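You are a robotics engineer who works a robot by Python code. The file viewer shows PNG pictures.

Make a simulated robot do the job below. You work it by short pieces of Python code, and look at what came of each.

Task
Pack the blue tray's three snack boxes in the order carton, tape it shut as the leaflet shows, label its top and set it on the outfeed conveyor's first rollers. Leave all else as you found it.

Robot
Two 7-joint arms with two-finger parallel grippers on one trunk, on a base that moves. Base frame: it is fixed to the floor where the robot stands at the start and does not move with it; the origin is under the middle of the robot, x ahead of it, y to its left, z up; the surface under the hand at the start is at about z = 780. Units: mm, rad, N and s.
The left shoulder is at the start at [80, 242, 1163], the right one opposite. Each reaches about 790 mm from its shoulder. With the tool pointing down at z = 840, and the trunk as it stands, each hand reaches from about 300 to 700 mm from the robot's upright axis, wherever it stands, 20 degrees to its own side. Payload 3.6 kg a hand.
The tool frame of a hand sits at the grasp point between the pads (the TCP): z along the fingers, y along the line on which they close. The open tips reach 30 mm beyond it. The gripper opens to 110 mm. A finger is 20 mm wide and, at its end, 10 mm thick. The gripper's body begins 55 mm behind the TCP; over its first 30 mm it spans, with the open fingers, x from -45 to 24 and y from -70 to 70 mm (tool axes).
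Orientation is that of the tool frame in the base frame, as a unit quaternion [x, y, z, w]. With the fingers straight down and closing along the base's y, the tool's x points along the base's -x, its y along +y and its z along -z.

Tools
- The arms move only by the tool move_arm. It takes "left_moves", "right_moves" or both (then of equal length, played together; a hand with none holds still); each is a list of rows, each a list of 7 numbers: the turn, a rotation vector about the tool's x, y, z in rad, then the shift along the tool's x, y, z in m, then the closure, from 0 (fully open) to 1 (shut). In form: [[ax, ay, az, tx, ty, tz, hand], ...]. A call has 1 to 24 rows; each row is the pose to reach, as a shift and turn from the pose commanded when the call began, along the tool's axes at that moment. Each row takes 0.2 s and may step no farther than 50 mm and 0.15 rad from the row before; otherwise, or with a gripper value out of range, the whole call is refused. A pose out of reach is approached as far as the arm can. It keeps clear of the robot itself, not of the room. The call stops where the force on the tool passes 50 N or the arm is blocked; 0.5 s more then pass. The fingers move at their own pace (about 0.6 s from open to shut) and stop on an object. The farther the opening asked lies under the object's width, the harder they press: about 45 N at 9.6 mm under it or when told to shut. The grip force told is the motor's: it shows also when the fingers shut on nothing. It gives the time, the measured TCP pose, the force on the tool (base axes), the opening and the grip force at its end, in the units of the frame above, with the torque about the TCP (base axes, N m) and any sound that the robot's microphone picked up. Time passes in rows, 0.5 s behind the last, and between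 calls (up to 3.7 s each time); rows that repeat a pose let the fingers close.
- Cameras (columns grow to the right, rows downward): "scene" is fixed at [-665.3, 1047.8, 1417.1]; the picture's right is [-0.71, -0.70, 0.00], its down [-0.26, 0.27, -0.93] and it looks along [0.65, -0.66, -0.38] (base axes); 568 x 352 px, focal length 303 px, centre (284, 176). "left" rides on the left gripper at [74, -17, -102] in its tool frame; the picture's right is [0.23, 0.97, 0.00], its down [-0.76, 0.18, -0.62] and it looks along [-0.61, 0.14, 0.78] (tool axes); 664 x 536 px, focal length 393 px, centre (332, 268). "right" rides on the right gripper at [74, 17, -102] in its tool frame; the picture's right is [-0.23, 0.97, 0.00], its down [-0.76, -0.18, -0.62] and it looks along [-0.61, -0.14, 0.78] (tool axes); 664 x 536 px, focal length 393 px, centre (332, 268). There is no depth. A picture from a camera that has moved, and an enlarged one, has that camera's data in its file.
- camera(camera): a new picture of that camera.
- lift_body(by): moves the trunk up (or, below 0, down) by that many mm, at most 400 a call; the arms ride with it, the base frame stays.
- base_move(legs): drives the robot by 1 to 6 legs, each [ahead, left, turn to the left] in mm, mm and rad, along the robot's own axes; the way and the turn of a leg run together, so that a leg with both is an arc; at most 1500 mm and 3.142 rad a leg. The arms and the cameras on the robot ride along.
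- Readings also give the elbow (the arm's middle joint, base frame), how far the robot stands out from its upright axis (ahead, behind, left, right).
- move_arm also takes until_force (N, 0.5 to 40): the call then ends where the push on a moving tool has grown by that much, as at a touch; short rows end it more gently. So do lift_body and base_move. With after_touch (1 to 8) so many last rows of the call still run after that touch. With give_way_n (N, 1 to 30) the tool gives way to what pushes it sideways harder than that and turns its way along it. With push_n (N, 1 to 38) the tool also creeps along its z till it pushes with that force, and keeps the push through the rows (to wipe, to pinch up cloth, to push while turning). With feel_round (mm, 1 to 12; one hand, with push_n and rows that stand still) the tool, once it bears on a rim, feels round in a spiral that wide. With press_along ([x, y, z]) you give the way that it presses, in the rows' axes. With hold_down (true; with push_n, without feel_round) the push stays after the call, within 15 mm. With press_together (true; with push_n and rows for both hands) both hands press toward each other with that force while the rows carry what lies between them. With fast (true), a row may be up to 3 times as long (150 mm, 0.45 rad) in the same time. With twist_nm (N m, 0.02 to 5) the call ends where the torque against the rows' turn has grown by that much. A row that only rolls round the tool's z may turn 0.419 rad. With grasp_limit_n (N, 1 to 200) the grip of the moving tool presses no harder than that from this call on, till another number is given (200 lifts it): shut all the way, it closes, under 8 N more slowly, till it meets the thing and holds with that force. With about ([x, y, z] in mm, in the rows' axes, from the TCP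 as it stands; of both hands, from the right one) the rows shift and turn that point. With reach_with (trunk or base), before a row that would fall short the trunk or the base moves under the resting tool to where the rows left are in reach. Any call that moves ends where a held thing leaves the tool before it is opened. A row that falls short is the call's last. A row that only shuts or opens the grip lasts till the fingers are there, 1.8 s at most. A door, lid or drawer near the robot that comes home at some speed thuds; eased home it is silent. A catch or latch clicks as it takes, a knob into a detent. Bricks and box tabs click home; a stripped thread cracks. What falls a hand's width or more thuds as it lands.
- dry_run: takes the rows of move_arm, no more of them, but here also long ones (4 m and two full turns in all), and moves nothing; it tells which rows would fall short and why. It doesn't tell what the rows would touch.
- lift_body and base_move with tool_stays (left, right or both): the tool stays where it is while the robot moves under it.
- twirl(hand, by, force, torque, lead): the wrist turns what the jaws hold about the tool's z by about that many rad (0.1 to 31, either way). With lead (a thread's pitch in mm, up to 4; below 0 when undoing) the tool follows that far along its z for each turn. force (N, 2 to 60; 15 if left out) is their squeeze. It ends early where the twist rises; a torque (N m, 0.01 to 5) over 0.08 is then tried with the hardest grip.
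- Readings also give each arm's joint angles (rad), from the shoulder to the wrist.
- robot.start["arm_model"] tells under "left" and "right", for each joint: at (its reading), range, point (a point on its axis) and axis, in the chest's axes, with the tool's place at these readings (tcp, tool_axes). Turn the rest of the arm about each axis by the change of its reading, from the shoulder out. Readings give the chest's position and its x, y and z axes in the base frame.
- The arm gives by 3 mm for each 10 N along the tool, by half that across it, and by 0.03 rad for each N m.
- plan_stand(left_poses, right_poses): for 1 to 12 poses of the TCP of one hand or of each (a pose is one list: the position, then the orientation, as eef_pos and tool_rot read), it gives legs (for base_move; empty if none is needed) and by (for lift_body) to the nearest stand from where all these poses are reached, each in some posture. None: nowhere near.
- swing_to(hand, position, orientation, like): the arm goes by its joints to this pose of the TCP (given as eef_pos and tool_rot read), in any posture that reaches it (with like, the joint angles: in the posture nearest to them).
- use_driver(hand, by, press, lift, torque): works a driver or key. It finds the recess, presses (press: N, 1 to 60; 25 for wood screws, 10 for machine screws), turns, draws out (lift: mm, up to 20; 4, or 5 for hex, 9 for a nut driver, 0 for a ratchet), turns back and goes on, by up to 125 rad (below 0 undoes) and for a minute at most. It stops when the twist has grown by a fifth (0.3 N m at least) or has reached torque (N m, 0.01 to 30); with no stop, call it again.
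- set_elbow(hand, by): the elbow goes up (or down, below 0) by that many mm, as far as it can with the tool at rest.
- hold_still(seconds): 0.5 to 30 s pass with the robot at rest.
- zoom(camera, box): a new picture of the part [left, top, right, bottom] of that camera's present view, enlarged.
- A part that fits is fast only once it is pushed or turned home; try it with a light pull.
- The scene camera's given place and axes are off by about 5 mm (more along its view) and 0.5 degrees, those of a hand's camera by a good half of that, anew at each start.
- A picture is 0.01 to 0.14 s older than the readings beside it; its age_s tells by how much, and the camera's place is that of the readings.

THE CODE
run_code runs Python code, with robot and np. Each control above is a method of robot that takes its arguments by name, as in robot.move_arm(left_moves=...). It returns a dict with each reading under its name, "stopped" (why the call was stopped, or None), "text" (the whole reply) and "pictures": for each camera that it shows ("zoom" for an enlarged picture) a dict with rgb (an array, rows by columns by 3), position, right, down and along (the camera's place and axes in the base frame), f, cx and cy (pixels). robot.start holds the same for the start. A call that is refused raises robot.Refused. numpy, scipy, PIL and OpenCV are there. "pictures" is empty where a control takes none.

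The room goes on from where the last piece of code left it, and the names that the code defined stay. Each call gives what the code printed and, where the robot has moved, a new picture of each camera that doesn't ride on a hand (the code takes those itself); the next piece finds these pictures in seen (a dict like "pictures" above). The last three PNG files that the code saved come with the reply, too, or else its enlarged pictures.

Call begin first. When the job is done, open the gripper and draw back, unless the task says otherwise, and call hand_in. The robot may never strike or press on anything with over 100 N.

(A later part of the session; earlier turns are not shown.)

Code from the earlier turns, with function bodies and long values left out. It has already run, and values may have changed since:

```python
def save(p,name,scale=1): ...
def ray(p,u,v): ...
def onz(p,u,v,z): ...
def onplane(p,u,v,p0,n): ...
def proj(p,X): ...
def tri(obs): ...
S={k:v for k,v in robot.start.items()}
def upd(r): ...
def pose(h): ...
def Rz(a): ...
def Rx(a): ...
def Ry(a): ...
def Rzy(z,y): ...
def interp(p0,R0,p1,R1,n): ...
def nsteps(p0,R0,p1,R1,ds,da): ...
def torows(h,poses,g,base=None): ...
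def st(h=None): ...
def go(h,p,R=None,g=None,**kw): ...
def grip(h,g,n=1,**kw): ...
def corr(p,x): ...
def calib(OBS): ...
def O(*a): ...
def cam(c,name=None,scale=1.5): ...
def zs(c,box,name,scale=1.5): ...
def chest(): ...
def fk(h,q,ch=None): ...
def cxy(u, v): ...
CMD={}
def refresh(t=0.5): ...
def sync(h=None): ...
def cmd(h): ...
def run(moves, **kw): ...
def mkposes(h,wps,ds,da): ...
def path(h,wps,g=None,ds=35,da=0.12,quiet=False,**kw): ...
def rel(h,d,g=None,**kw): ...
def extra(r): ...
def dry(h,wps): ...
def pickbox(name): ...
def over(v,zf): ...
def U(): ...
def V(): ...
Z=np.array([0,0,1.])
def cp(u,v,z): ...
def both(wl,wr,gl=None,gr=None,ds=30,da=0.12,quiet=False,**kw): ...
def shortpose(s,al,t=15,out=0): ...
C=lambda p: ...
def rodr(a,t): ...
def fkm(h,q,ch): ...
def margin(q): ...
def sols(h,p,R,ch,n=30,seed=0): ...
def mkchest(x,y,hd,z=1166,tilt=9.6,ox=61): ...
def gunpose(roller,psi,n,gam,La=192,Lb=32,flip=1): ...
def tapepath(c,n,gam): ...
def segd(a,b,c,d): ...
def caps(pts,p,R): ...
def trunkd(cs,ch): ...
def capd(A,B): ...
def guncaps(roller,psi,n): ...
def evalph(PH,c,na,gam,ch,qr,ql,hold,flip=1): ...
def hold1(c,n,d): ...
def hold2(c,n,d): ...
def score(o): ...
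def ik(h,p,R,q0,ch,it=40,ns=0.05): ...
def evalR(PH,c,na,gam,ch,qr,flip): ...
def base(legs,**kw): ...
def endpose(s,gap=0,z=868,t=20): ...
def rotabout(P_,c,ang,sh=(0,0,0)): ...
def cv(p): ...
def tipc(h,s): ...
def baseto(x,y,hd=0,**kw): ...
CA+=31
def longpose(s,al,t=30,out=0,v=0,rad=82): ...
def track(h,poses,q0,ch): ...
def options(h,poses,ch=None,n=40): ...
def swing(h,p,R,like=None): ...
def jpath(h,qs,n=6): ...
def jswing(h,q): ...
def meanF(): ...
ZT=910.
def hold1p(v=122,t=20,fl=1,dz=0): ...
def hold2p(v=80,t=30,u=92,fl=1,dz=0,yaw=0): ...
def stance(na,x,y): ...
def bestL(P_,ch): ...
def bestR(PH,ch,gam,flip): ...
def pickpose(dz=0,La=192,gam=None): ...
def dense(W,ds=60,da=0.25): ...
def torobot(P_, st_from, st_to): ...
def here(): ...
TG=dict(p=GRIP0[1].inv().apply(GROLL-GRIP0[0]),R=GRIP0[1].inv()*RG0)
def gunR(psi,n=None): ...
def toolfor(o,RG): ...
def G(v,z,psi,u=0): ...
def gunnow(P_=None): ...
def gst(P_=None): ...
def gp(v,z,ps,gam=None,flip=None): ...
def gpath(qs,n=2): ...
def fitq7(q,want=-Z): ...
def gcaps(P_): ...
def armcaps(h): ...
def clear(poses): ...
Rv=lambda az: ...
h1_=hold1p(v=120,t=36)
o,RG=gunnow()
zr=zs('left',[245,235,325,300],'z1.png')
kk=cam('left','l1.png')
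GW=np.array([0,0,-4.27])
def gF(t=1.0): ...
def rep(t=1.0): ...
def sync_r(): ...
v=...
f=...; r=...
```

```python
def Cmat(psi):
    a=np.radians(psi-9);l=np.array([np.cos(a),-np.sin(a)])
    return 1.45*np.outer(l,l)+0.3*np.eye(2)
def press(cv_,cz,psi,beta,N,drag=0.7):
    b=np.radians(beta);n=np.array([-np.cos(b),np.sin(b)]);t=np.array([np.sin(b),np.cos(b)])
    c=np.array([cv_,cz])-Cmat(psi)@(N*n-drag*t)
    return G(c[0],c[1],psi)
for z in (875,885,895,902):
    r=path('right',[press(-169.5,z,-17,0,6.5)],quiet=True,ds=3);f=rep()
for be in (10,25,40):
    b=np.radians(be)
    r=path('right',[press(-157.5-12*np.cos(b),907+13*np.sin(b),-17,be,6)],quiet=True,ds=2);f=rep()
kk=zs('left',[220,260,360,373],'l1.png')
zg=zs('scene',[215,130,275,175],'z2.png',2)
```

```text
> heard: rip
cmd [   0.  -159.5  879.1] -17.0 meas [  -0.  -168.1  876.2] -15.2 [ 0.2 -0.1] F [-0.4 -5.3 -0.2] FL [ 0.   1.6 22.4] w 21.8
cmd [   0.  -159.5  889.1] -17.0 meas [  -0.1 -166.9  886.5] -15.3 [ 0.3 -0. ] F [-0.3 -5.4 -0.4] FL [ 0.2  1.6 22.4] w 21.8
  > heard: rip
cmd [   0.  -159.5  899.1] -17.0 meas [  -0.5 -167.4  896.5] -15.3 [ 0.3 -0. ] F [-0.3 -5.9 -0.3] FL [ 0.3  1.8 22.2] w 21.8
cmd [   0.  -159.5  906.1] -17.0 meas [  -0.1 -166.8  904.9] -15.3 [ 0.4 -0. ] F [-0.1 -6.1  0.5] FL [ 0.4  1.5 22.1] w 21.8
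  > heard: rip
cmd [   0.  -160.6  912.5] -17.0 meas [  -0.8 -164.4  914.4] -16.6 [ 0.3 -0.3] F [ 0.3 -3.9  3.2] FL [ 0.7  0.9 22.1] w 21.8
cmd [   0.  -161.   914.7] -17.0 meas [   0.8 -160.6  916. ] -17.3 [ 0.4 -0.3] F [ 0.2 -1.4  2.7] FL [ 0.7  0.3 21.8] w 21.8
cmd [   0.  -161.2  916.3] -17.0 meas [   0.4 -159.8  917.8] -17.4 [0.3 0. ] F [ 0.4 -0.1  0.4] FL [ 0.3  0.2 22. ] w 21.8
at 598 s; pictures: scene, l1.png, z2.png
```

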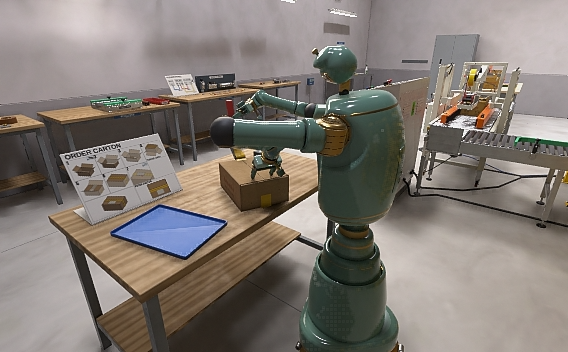

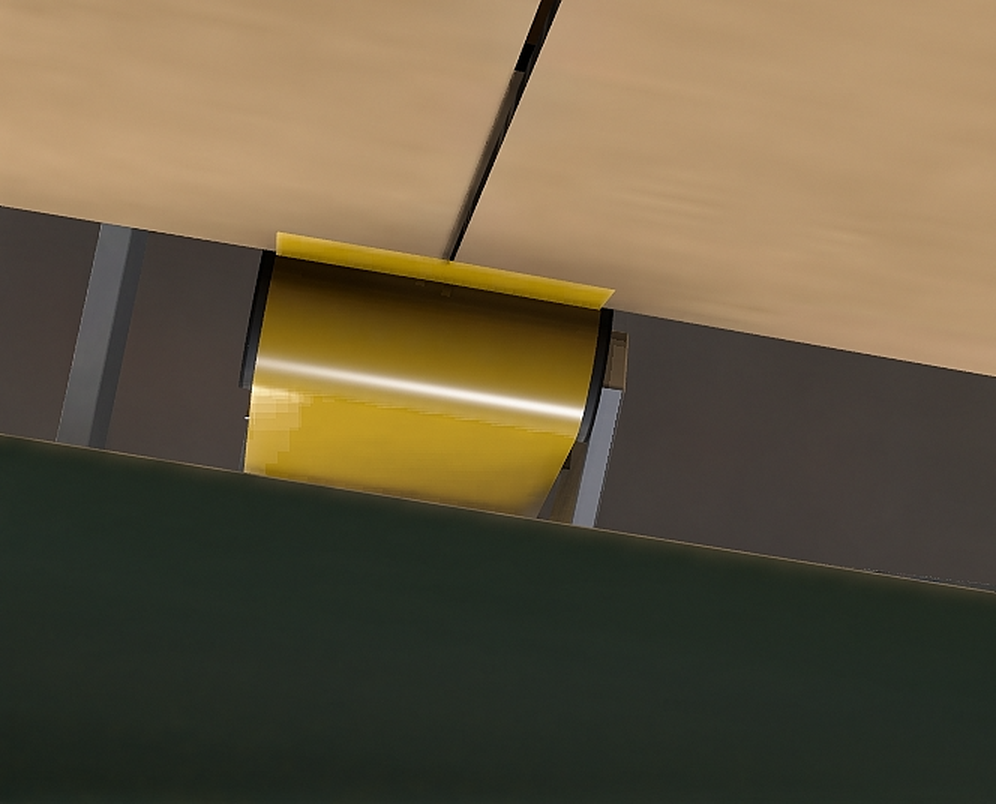

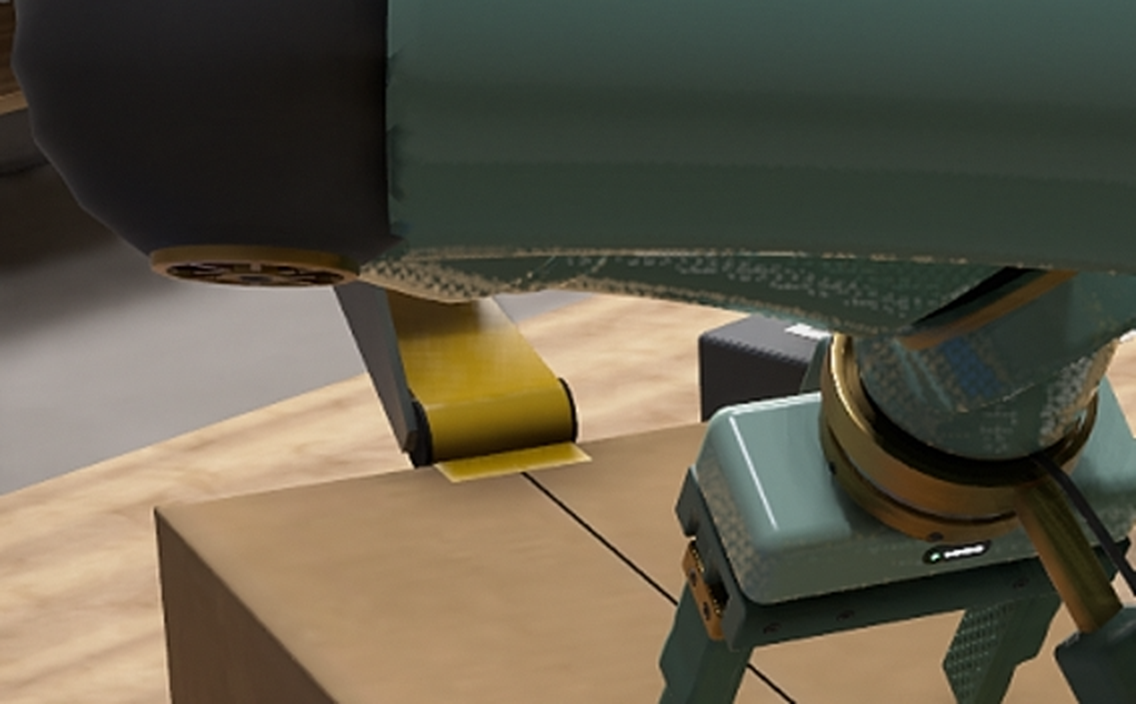

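```python
zc_=916.5;psi=-17
def topstep(v,psi,Nt=6.5,ds=3):
    global zc_
    r=path('right',[G(v,zc_,psi)],quiet=True,ds=ds,da=0.02)
    f=rep(0.6)
    zc_+=float(np.clip((f[2]-Nt)*0.2,-1.2,1.5))
    return r,f
for v in (-158,-155,-151,-146,-140,-132,-122):
    r,f=topstep(v,psi)
    if r['bad']: break
kk=zs('left',[220,240,380,369],'l1.png')
zg=zs('scene',[215,130,275,175],'z2.png',2)
```

```text
cmd [   0.  -158.   916.5] -17.0 meas [  -1.1 -158.9  919.1] -16.9 [ 0.2 -0.1] F [ 0.4 -2.3  2.7] FL [ 0.3  0.4 21.9] w 21.8
cmd [   0.  -155.   915.7] -17.0 meas [   0.6 -159.6  916.7] -16.2 [ 0.4 -0.2] F [-0.2 -5.   4.1] FL [ 0.8  0.9 21.9] w 21.8
cmd [   0.  -151.   915.3] -17.0 meas [  -1.4 -159.7  917.1] -15.3 [ 0.4 -0.5] F [ 0.1 -9.2  8.7] FL [ 1.   1.2 22.4] w 21.8
cmd [   0.  -146.   915.7] -17.0 meas [   0.4 -158.6  917.6] -14.5 [ 0.6 -0.6] F [  0.7 -12.1  10.6] FL [ 1.2  1.3 22.1] w 21.8
cmd [   0.  -140.   916.5] -17.0 meas [   1.5 -155.1  918.9] -14.1 [ 0.8 -0.7] F [  0.9 -13.1  11.5] FL [ 1.3  1.4 22.1] w 22.2
cmd [   0.  -132.   917.5] -17.0 meas [   2.1 -147.5  921.4] -13.7 [ 0.9 -1.2] F [  0.9 -14.5  15.2] FL [ 1.6  1.4 21.7] w 23.2
cmd [   0. -122.  919.] -17.0 meas [   4.2 -138.7  923.9] -13.6 [ 1.2 -1.6] F [  0.7 -15.1  16.9] FL [ 1.1  1.2 21.8] w 24.3
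at 611 s; pictures: scene, l1.png, z2.png
```

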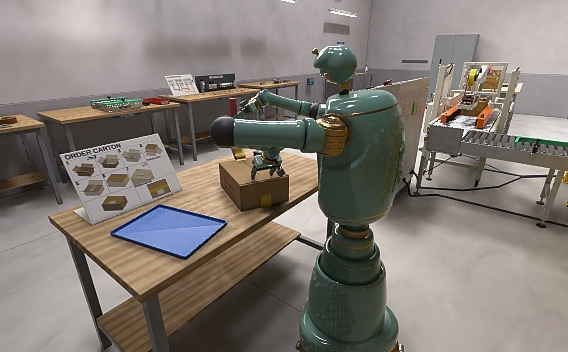

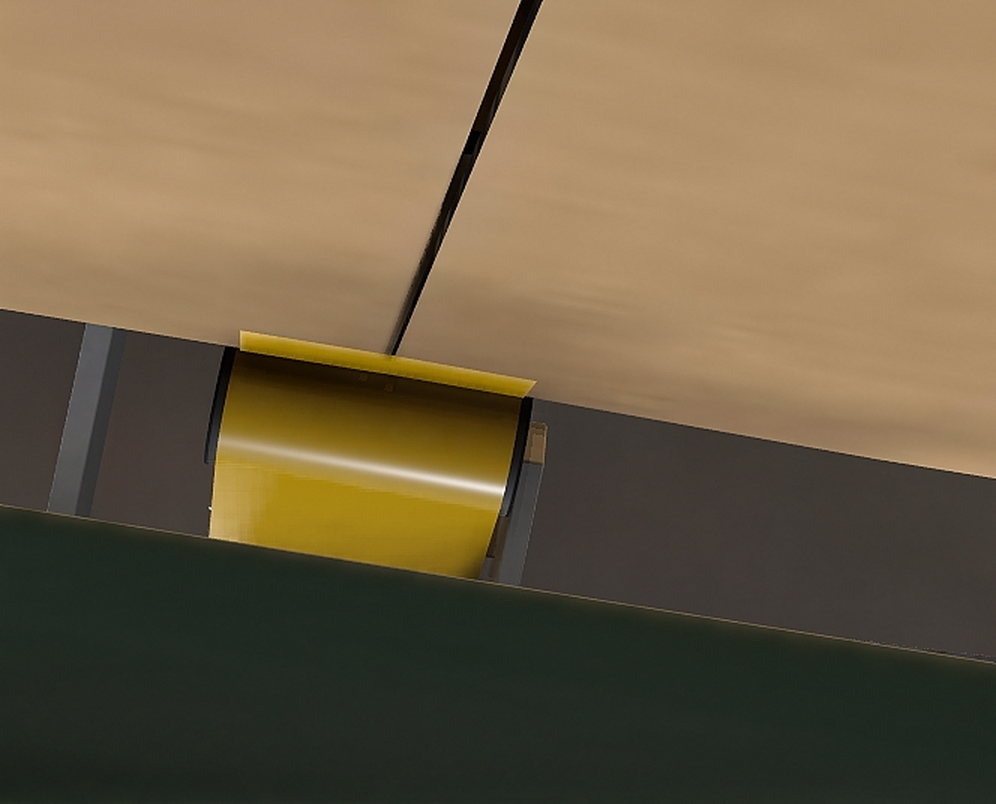

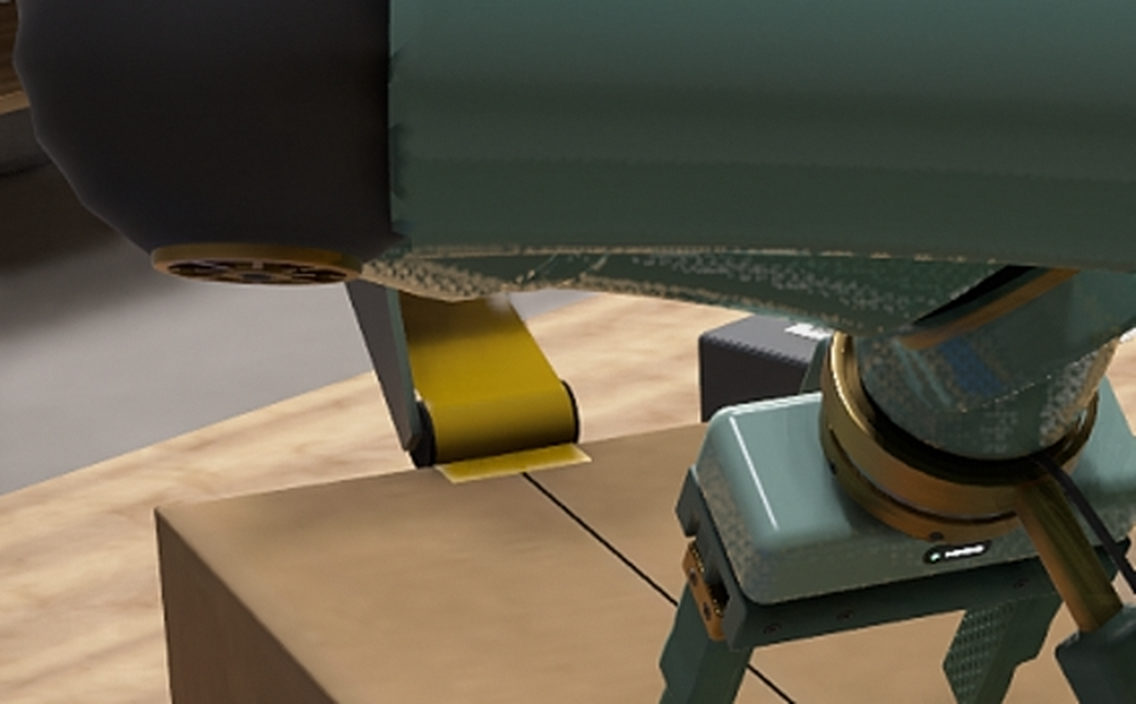

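```python
for v,z in ((-135,919),(-148,918.5),(-157,918.5),(-160,919)):
    r=path('right',[G(v,z,psi)],quiet=True,ds=3);f=rep(0.6)
rc=cam('right','r2.png')
kk=zs('left',[220,240,380,369],'l1.png')
```

```text
cmd [   0. -135.  919.] -17.0 meas [   2.6 -141.1  922.6] -15.8 [ 0.6 -1.1] F [ 0.3 -7.9 10.5] FL [ 0.9  1.  20.7] w 23.9
cmd [   0.  -148.   918.5] -17.0 meas [  -0.  -151.4  919.3] -16.3 [0.4 0. ] F [-0.5 -4.   3.2] FL [ 0.3  0.9 21. ] w 22.5
cmd [   0.  -157.   918.5] -17.0 meas [   0.4 -155.2  918.9] -17.2 [ 0.3 -0.1] F [ 0.1 -0.  -0.3] FL [ 0.1  0.7 21.6] w 21.9
cmd [  -0. -160.  919.] -17.0 meas [   1.  -158.   918.6] -17.2 [ 0.3 -0.1] F [-0.2  0.1  0.8] FL [ 0.3  0.7 21.6] w 21.9
at 621 s; pictures: scene, r2.png, l1.png
```

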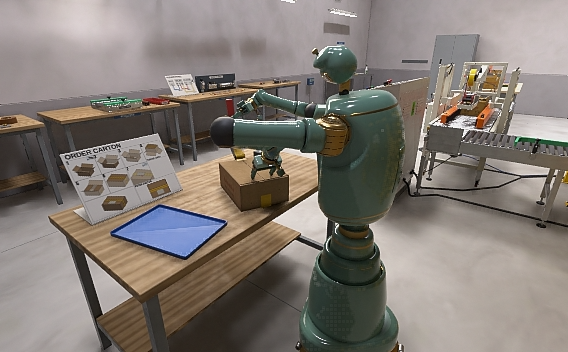

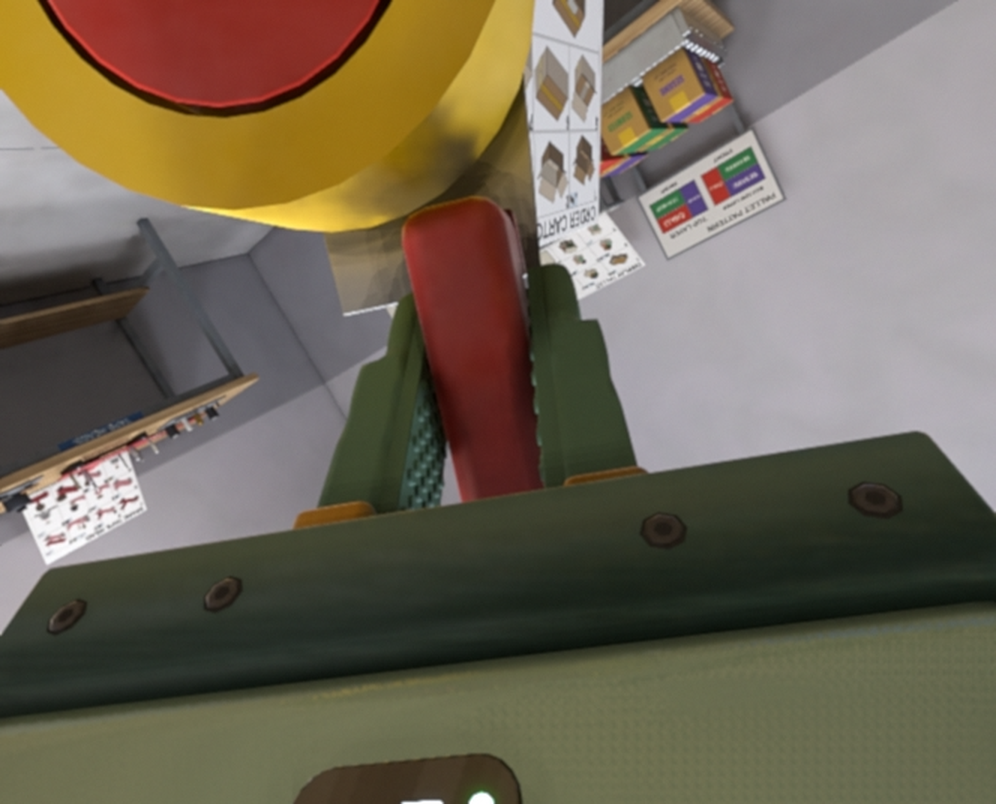

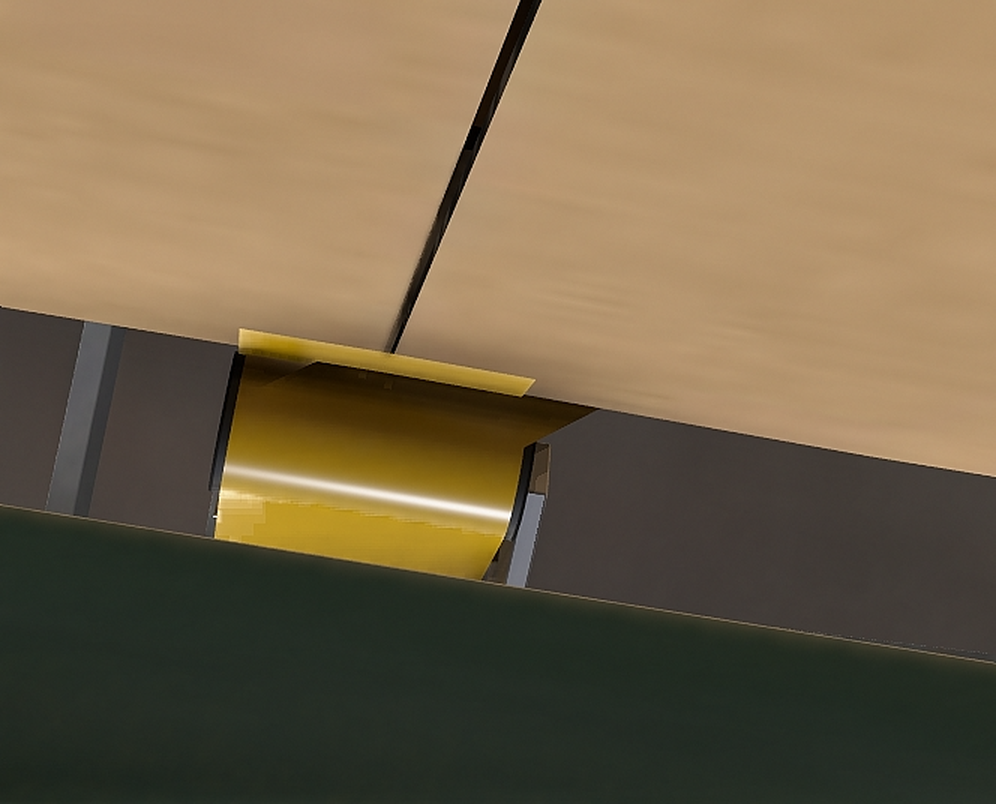

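```python
TG['p']=TG['p']+TG['R'].apply([-1.5,0,0])
r=path('right',[G(-158,925,-16),G(-146,925,-14)],quiet=True,ds=2,da=0.01);f=rep(0.6)
zc_=925;psi=-14
while f[2]<4.5 and zc_>914:
    zc_-=1.2;r=path('right',[G(-146,zc_,psi)],quiet=True);f=rep(0.6)
def topstep(v,psi,Nt=6.0,ds=3):
    global zc_
    r=path('right',[G(v,zc_,psi)],quiet=True,ds=ds,da=0.015)
    f=rep(0.6)
    zc_+=float(np.clip((f[2]-Nt)*0.2,-1.2,1.5))
    if abs(f[1])>6 or f[2]>16: r['bad']=True
    return r,f
for v,psi in ((-141,-13),(-134,-12),(-125,-11),(-115,-10)):
    r,f=topstep(v,psi)
    if r['bad']: break
kk=zs('left',[220,240,380,369],'l1.png')
zg=zs('scene',[215,130,275,175],'z2.png',2)
```

```text
cmd [  -0. -146.  925.] -14.0 meas [  -1.4 -144.4  926.4] -14.2 [0.1 0. ] F [0.  0.1 0. ] FL [ 0.1  0.9 21.4] w 21.9
cmd [   0.  -146.   923.8] -14.0 meas [   0.1 -144.3  924.1] -14.1 [-0.   0.1] F [ 0.2 -0.2 -0.2] FL [ 0.4  0.9 21.1] w 21.9
cmd [   0.  -146.   922.6] -14.0 meas [  -1.9 -144.3  925. ] -14.2 [-0.1  0.1] F [0.3 0.2 0.2] FL [ 0.2  0.3 21.4] w 21.9
cmd [   0.  -146.   921.4] -14.0 meas [  -1.3 -144.3  923.6] -14.2 [0.1 0.2] F [-0.1  0.   0.3] FL [ 0.2  0.8 21.3] w 21.9
cmd [   0.  -146.   920.2] -14.0 meas [   0.1 -146.5  922.5] -14.2 [0.1 0.2] F [-0.3  0.  -0.3] FL [ 0.1  0.7 21.4] w 21.9
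cmd [   0. -146.  919.] -14.0 meas [  -1.6 -144.   921.9] -14.6 [-0.1 -0. ] F [ 0.1 -0.2  2.8] FL [ 0.1  0.7 21.4] w 21.9
cmd [   0.  -146.   917.8] -14.0 meas [  -1.  -142.1  921.4] -14.7 [ 0.1 -0.2] F [-0.2 -0.9  6.6] FL [ 0.4  0.4 21.3] w 21.9
cmd [   0.  -141.   917.8] -13.0 meas [  -1.2 -137.4  922.4] -13.9 [ 0.2 -0.2] F [ 0.1 -0.4  7.3] FL [ 0.4  0.2 20.6] w 21.9
cmd [  -0.  -134.   918.1] -12.0 meas [  -0.6 -129.5  920.9] -12.9 [ 0.3 -0.1] F [-0.  -0.7  6.3] FL [ 0.4  0.2 20.9] w 21.9
  > heard: rip
cmd [  -0.  -125.   918.1] -11.0 meas [  -0.3 -122.6  920.8] -11.7 [ 0.2 -0.2] F [ 0.1 -0.6  7.2] FL [ 0.4  0.1 21.1] w 21.9
cmd [  -0.  -115.   918.4] -10.0 meas [  -1.6 -112.3  921.6] -10.6 [ 0.4 -0.3] F [ 0.2 -0.5  7.5] FL [ 0.4 -0.1 20.9] w 21.9
at 642 s; pictures: scene, l1.png, z2.png
```

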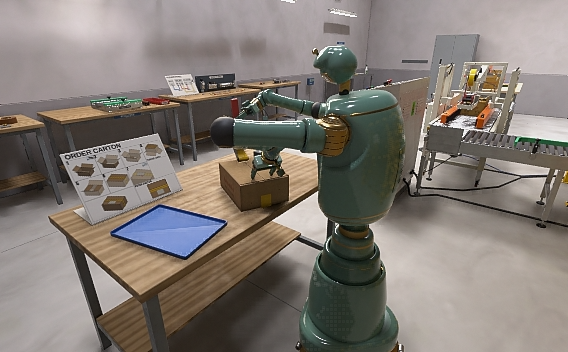

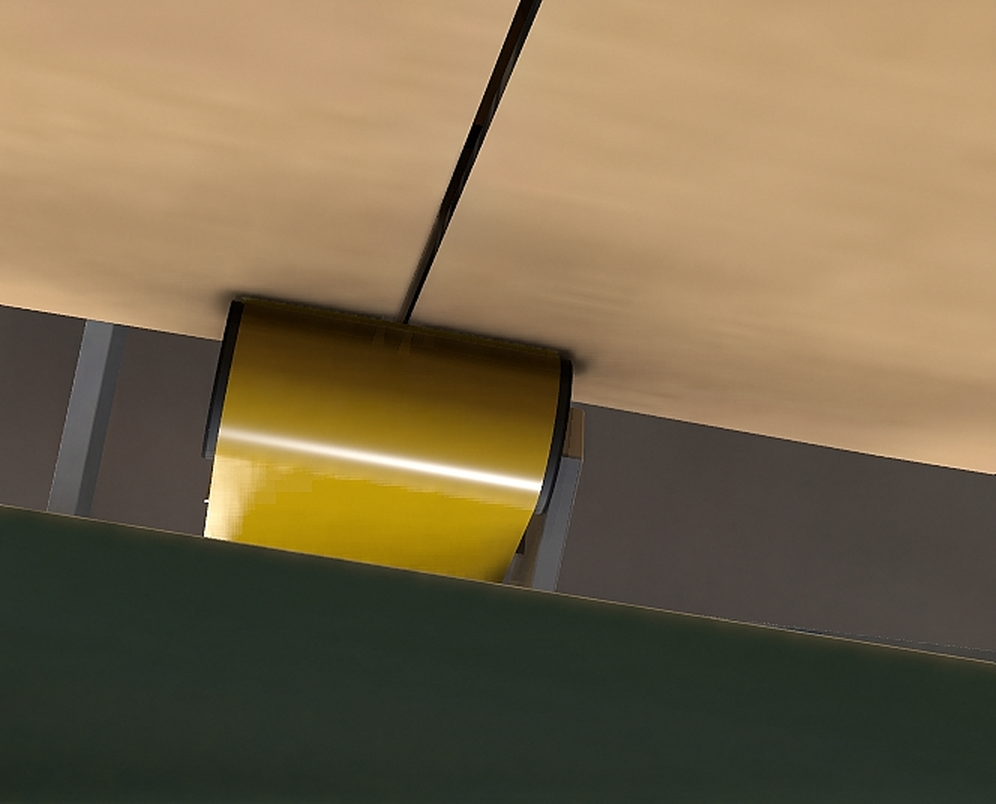

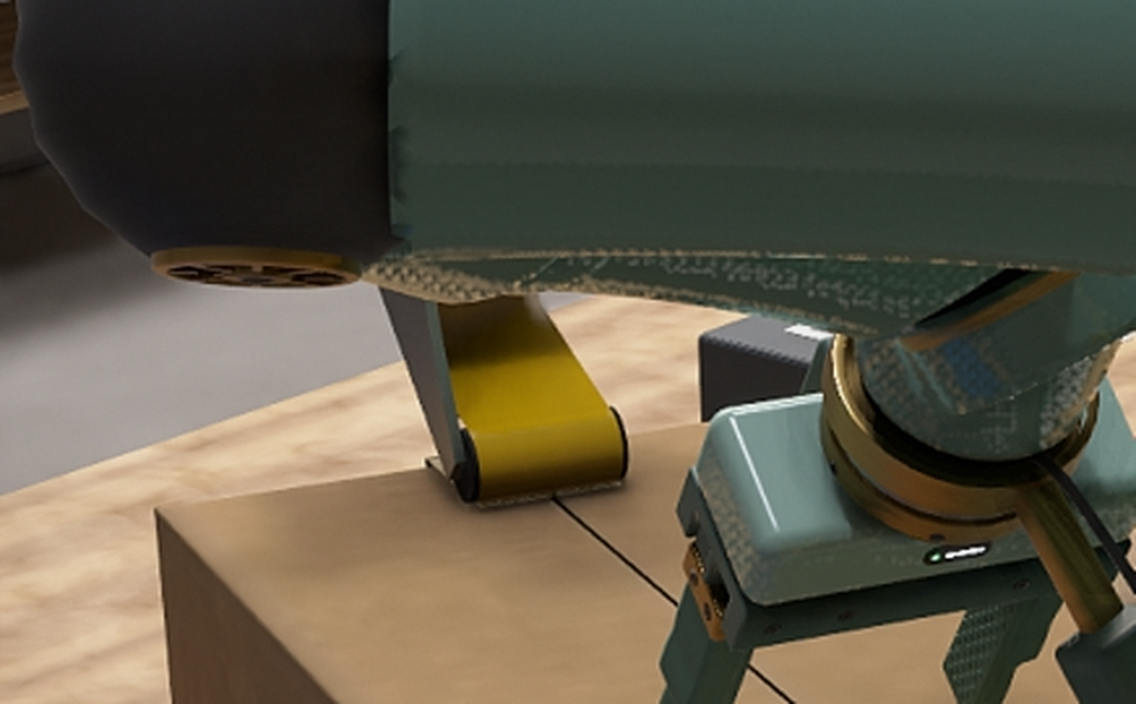

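```python
clear([G(v,921,0) for v in (-60,-20,10,30,50)])
for v in range(-103,30,12):
    psi=min(0,psi+1.5)
    r,f=topstep(v,psi,Nt=7)
    if r['bad']: break
kk=cam('left','l1.png')
zg=zs('scene',[215,130,295,190],'z2.png',2)
```

```text
arm-arm, gun-left, gun-trunk [(204, 133, 371), (171, 93, 337), (148, 63, 311), (134, 43, 294), (121, 23, 278)]
  > heard: rip
cmd [  -0.  -103.   918.7] -8.5 meas [  -0.1 -100.2  921.7] -9.2 [ 0.1 -0.1] F [-0.2 -0.3  4.7] FL [ 0.3  0.4 20.4] w 21.9
cmd [ -0.  -91.  918.2] -7.0 meas [ -1.6 -88.8 921.5] -7.5 [0.5 0. ] F [ 0.  -0.9  7.3] FL [ 0.9  0.1 20.5] w 21.9
cmd [ -0.  -79.  918.3] -5.5 meas [ -0.1 -76.5 921.5] -6.1 [ 0.2 -0.1] F [-0.5 -0.5  7.2] FL [ 0.4  0.1 20.8] w 21.9
  > heard: rip
cmd [ -0.  -67.  918.3] -4.0 meas [ -0.1 -64.9 920.8] -4.3 [ 0.4 -0.3] F [ 0.4 -0.6  6.8] FL [ 0.4 -0.3 20.7] w 21.9
cmd [  0.  -55.  918.3] -2.5 meas [ -1.5 -53.3 919.7] -3.0 [-0.  -0.1] F [-0.3 -0.7  7.1] FL [ 0.7 -0.  20.7] w 21.9
  > heard: rip
cmd [  0.  -43.  918.3] -1.0 meas [  0.3 -40.2 921.3] -1.5 [ 0.1 -0.3] F [ 0.3 -0.5  7.7] FL [ 0.3 -0.3 20.5] w 21.9
cmd [  0.  -31.  918.4] 0.0 meas [ -0.4 -29.2 920.5] -0.5 [ 0.3 -0. ] F [-0.4 -1.2  7.6] FL [ 0.4  0.1 20.7] w 21.9
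  > heard: rip
cmd [ -0.  -19.  918.5] 0.0 meas [ -1.4 -16.2 920.7] -0.6 [0.2 0.1] F [-0.  -0.9  7.6] FL [ 0.4  0.5 21.1] w 21.9
cmd [ -0.   -7.  918.7] 0.0 meas [  0.2  -5.2 921. ] -0.1 [ 0.2 -0.2] F [-0.2 -0.6  6.6] FL [ 0.6  0.5 20.9] w 21.9
  > heard: rip
cmd [ -0.    5.  918.6] 0.0 meas [  0.9   7.3 921.1] -0.1 [ 0.2 -0.2] F [ 0.5 -0.9  7.3] FL [ 0.2  0.5 20.6] w 21.9
cmd [ -0.   17.  918.7] 0.0 meas [ -0.1  17.8 921.1] -0.2 [ 0.1 -0.2] F [-0.1 -0.4  3.8] FL [ 0.1  0.6 21. ] w 21.9
  > heard: rip
cmd [ -0.  29. 918.] 0.0 meas [ -0.6  30.  922.2] -0.2 [ 0.2 -0.5] F [ 0.3 -1.2  9.7] FL [ 0.5  0.6 20.6] w 21.9
at 671 s; pictures: scene, l1.png, z2.png
```

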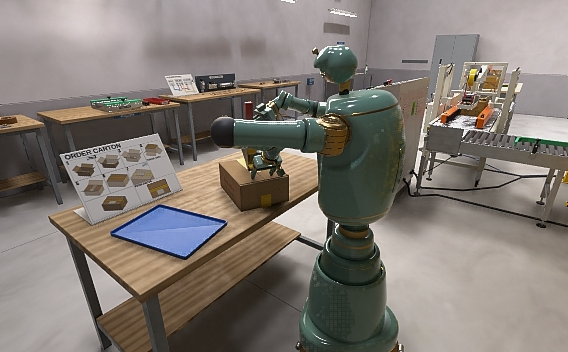

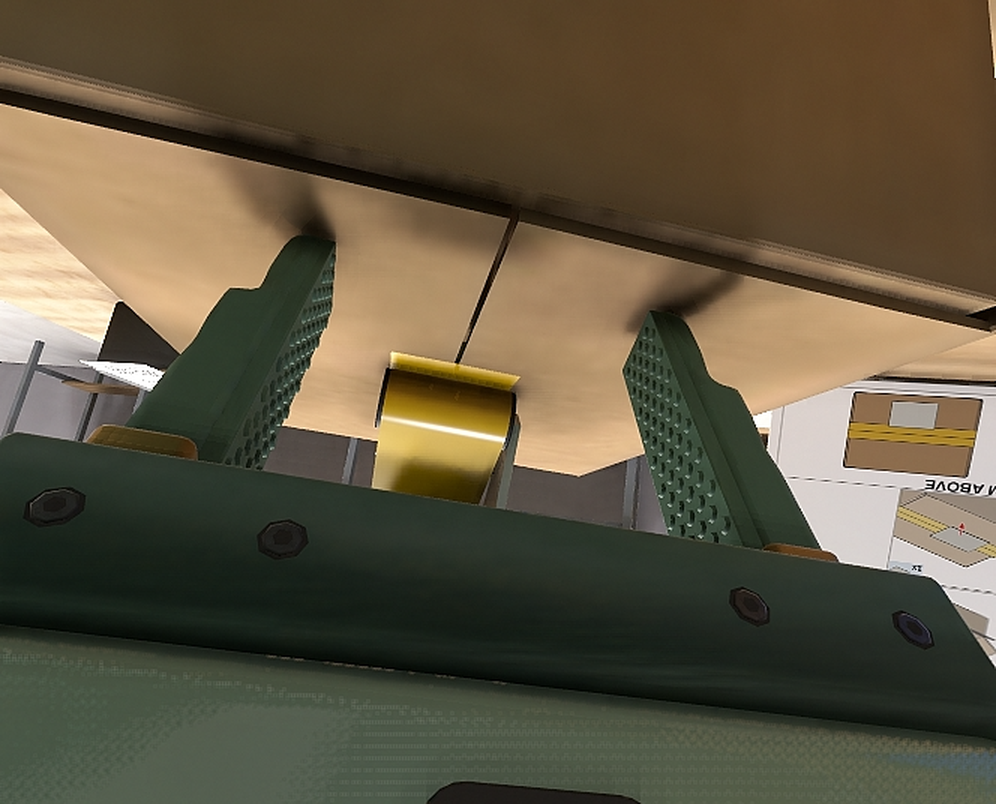

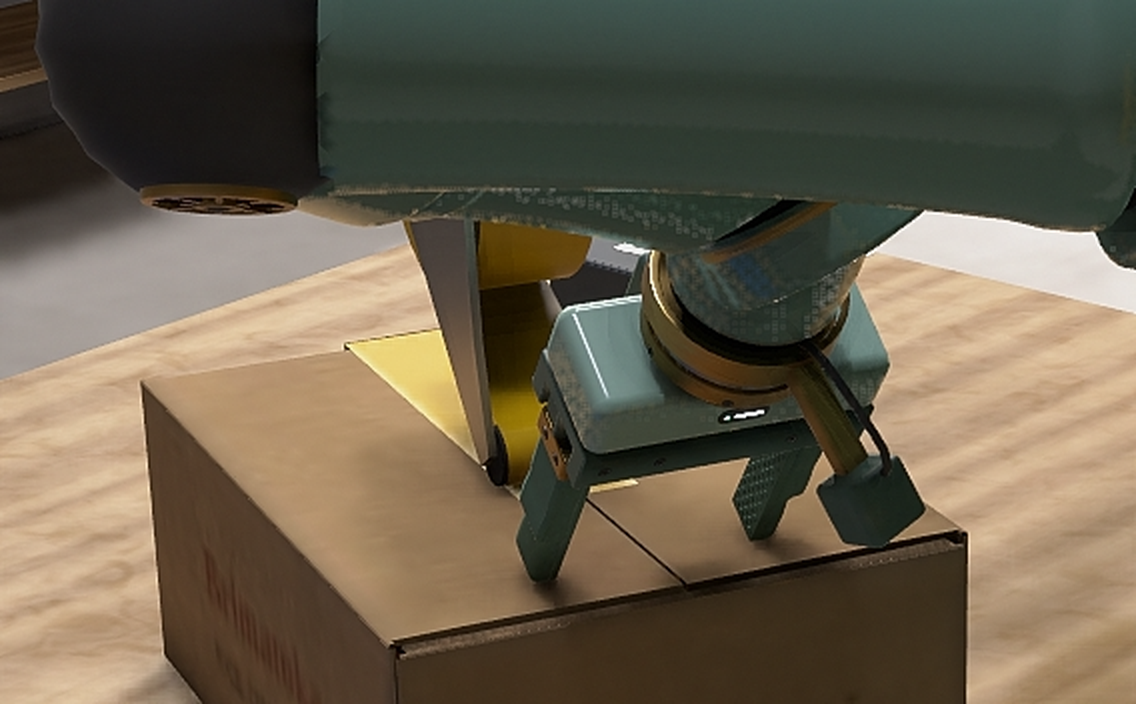

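```python
for dz in (6,4,4,10):
    r=rel('left',[0,0,dz],quiet=True,ds=2);f=rep(0.6)
r=rel('left',20*V()+50*Z,ds=15)
k7=cam('left','l1.png')
zg=zs('scene',[215,130,295,190],'z2.png',2)
```

```text
cmd [ -0.  29. 918.] 0.0 meas [ -1.4  29.8 921.2] -0.3 [ 0.3 -0.1] F [ 0.2 -0.8  9.7] FL [-0.6 -1.5  6.3] w 21.9
cmd [ -0.  29. 918.] 0.0 meas [ -0.9  30.  921.3] -0.3 [ 0.1 -0.3] F [-0.6 -1.1 10. ] FL [ 0.   0.1 -0.3] w 21.9
cmd [ -0.  29. 918.] 0.0 meas [ -0.8  29.9 921.2] -0.3 [ 0.1 -0.3] F [-0.3 -0.7 10.3] FL [-0.2 -0.   0.3] w 21.9
cmd [ -0.  29. 918.] 0.0 meas [ -0.8  29.9 921.2] -0.3 [ 0.1 -0.3] F [-0.2 -1.  10.1] FL [-0.   0.3  0.1] w 21.9
left [ 228.4  263.1 1004.9] z [0.56, -0.19, -0.81] y [0.31, 0.95, -0.0] F [0.3, -0.6, -1.1] T [0.03, 0.01, 0.02] w 76.8 gf 0.1
at 681 s; pictures: scene, l1.png, z2.png
```

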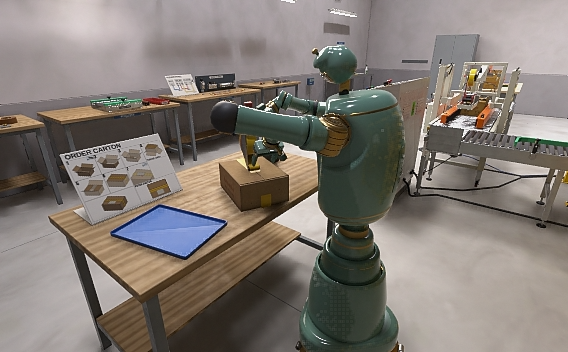

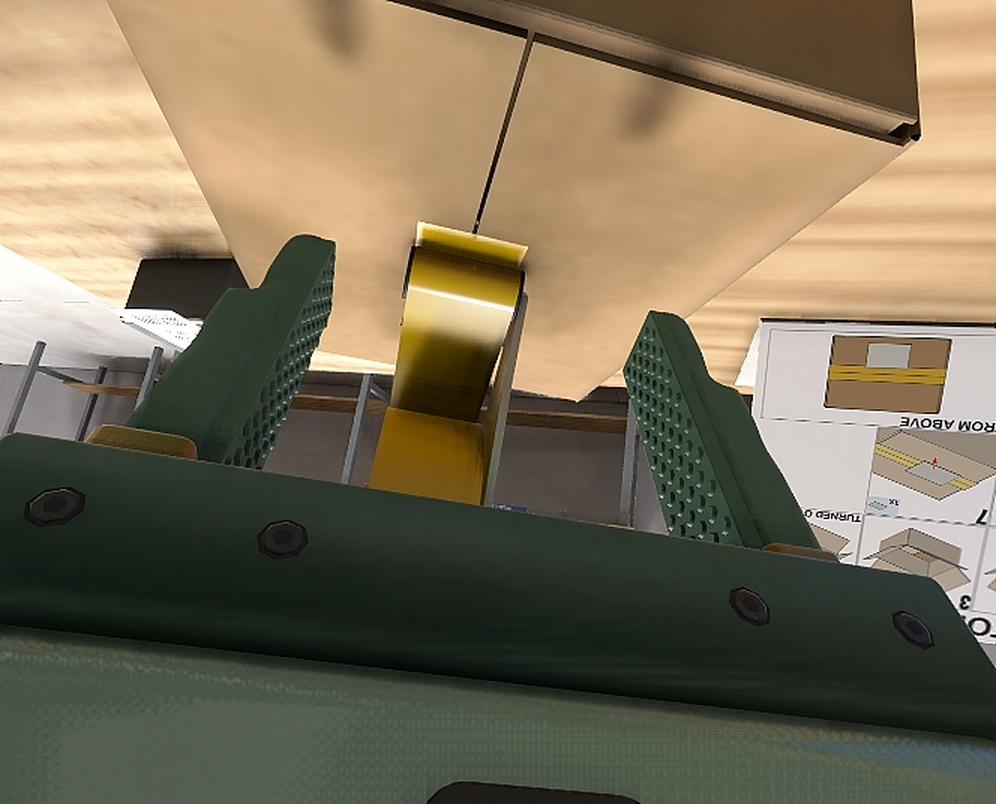

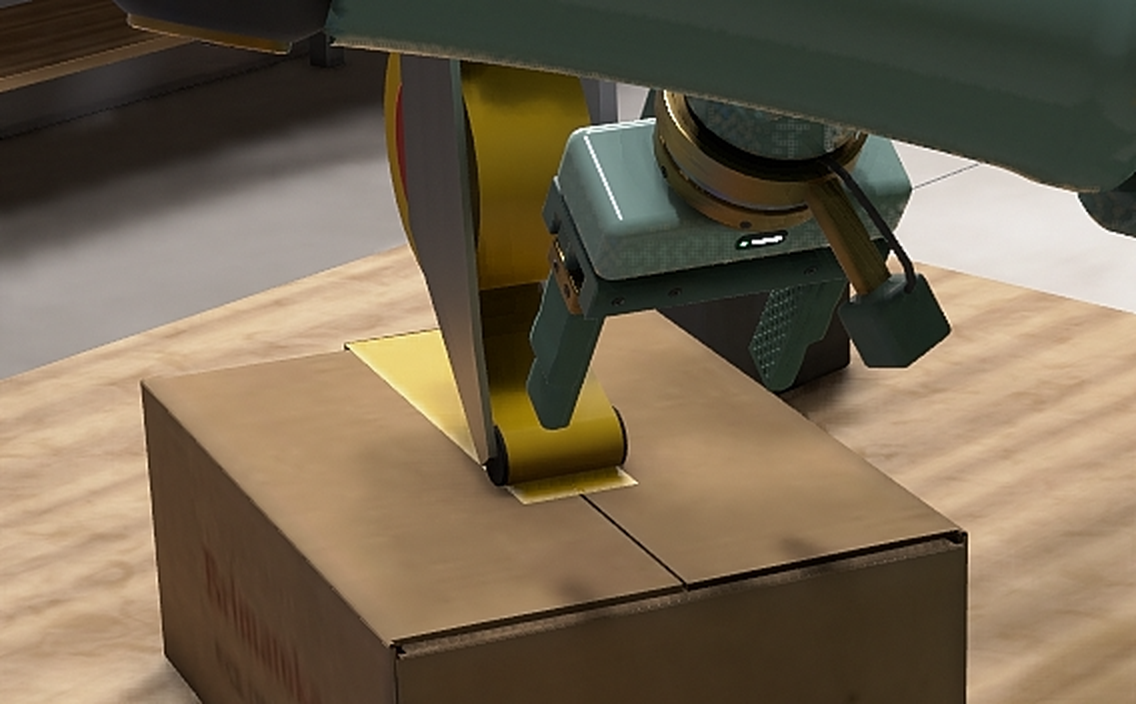

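```python
r=path('left',[([270,400,1030],None),([310,490,1070],Rv(-175))],ds=25,da=0.1)
print(S['left_joint angles'])
if not r['bad']:
    pl0=np.array([320,510,1070.])
    r=path('left',[(pl0,Rv(-90)),(pl0,Rv(0)),(pl0,Rv(80))],da=0.14)
print(S['left_joint angles'],S['left_elbow']);f=rep()
dry('right',[G(v,918.5,ps) for v,ps in ((45,4),(60,8),(75,12),(90,16))]);
```

```text
> left hand out of reach, approached as far as the arm can: row 11 (row 11: joint 7 at its end (1 is at the shoulder); short by 5.0 mm and 0.035 rad)
left [ 289.   454.  1051.6] z [0.27, -0.06, -0.96] y [0.08, 1.0, -0.04] F [0.5, -0.4, -0.5] T [0.0, 0.03, -0.02] w 76.8 gf 0.1
[2.403, 0.789, -2.257, 1.899, -1.597, 1.196, -3.011]
[2.403, 0.789, -2.257, 1.899, -1.597, 1.196, -3.011] [-21.8, 568.4, 1307.4]
cmd [ -0.  29. 918.] 0.0 meas [  0.2  31.9 921.9] -0.5 [ 0.3 -0.3] F [ 0.3 -0.2 10.2] FL [-0.1 -0.  -0. ] w 21.9
every row is in reach
at 687 s; pictures: scene
```

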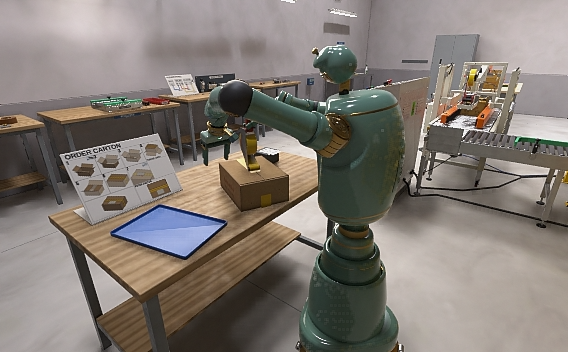

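```python
pl0=np.array([315,505,1070.])
r=path('left',[([305,480,1062],Rv(-140)),(pl0,Rv(-90)),(pl0,Rv(0)),(pl0,Rv(80))],da=0.14)
print(S['left_joint angles'],S['left_elbow'])
clear([G(v,921,ps) for v,ps in ((45,4),(90,16))])
zc_=918.5
for v,psi in ((41,3),(53,6),(65,9),(77,12)):
    r,f=topstep(v,psi,Nt=7)
    if r['bad']: break
for dz in (2,2,2,2):
    zc_+=dz;r=path('right',[G(v,zc_,psi)],quiet=True);f=rep(0.6)
zg=zs('scene',[215,130,295,190],'z2.png',2)
```

```text
left [ 317.1  504.6 1070.8] z [-0.0, 0.0, -1.0] y [0.98, -0.18, -0.0] F [0.3, 0.2, 0.3] T [-0.01, 0.04, 0.02] w 76.8 gf 0.0
[2.257, 0.639, -2.131, 1.447, -1.642, 1.702, 1.133] [34.5, 551.1, 1295.0]
arm-arm, gun-left, gun-trunk [(205, 213, 263), (189, 191, 182)]
cmd [  0.   41.  918.5] 3.0 meas [  1.2  43.3 922.1] 2.7 [ 0.3 -0.2] F [-0.4 -0.4  9.2] FL [-0.  -0.4 -0. ] w 21.9
  > heard: rip
cmd [ -0.   53.  918.9] 6.0 meas [  1.   54.  920.8] 5.7 [ 0.1 -0.1] F [-0.4 -0.4  6.6] FL [-0.2  0.2 -0.2] w 21.9
cmd [ -0.   65.  918.9] 9.0 meas [  2.3  67.2 921.3] 8.7 [ 0.4 -0.1] F [ 0.1 -0.7  6.3] FL [ 0.   0.4 -0.4] w 21.9
cmd [  0.   77.  918.7] 12.0 meas [ -1.1  76.1 920.6] 12.2 [0.1 0. ] F [ 0.1 -0.9  9.2] FL [-0.1  0.  -0.3] w 21.9
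cmd [  0.   77.  921.2] 12.0 meas [ -1.7  78.  923.7] 11.9 [-0.   0.1] F [0.1 0.1 0.1] FL [ 0.1 -0.4  0.1] w 21.9
cmd [  0.   77.  923.2] 12.0 meas [ -0.5  78.3 924.9] 11.9 [-0.   0.1] F [0.1 0.2 0.4] FL [-0.1  0.   0.1] w 21.9
cmd [  0.   77.  925.2] 12.0 meas [  0.5  77.5 927.7] 12.0 [0.2 0. ] F [ 0.   0.  -0.5] FL [-0.3 -0.1 -0.3] w 21.9
cmd [  0.   77.  927.2] 12.0 meas [  0.1  77.8 928.5] 12.0 [0.2 0. ] F [-0.5 -0.2 -0.2] FL [ 0.1 -0.4 -0.4] w 21.9
at 712 s; pictures: scene, z2.png
```

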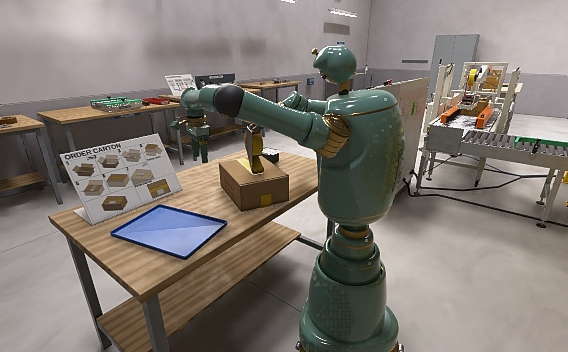

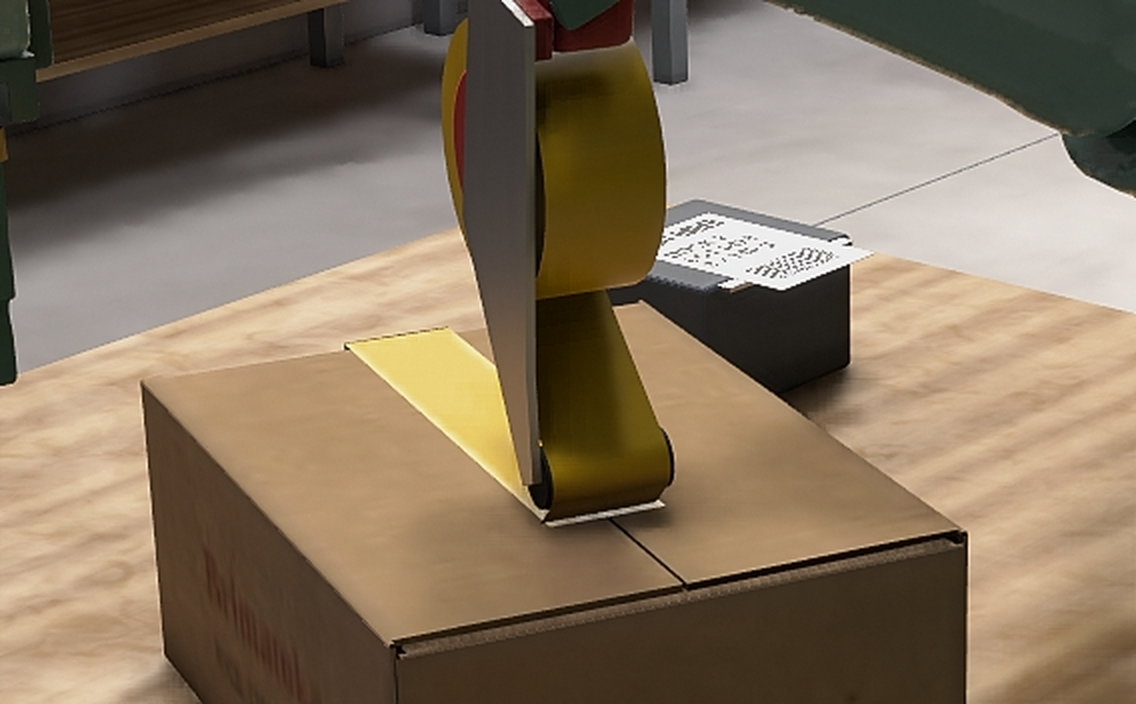

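```python
s0=np.array(here());s1=np.array([-327,102,8.0])
for t in (1/3,2/3,1):
    r=baseto(*(s0+(s1-s0)*t),tool_stays='right');print(gst(),S['right_joint angles'])
    if r['stopped']: break
    r=path('right',[G(v,zc_,psi)],quiet=True,ds=3)
f=rep()
hp=hold2p(v=105,t=35,yaw=25,u=88)
dry('left',[(hp[0]+[0,0,60],hp[1]),hp])
dry('right',[G(*w) for w in [(100,919,20),(130,919,40),(150,919,50),(170,905,58),(168,845,60),(175,845,40),(187,845,20)]])
zg=zs('scene',[215,130,295,190],'z2.png',2)
```

```text
base [-176.4, 75.2, 0.309]
(array([  1.8,  77.5, 928.4]), np.float64(12.1), array([ 0.1, -0.2])) [1.573, 0.586, -1.239, 2.162, 1.164, -1.208, 0.944]
base [-247.8, 84.2, 0.236]
(array([  0.3,  75.9, 927.9]), np.float64(11.9), array([ 0.3, -0.3])) [1.574, 0.515, -1.237, 1.855, 1.295, -0.988, 0.552]
base [-330.5, 98.1, 0.14]
(array([  2.4,  79.1, 926.8]), np.float64(12.1), array([0.3, 0.1])) [1.592, 0.337, -1.216, 1.429, 1.576, -0.883, 0.051]
cmd [  0.   77.  927.2] 12.0 meas [ -0.4  76.6 927.5] 12.1 [0.3 0.1] F [0.2 0.3 0.1] FL [ 0.1 -0.1  0.1] w 21.9
every row is in reach
every row is in reach
at 726 s; pictures: scene, z2.png
```

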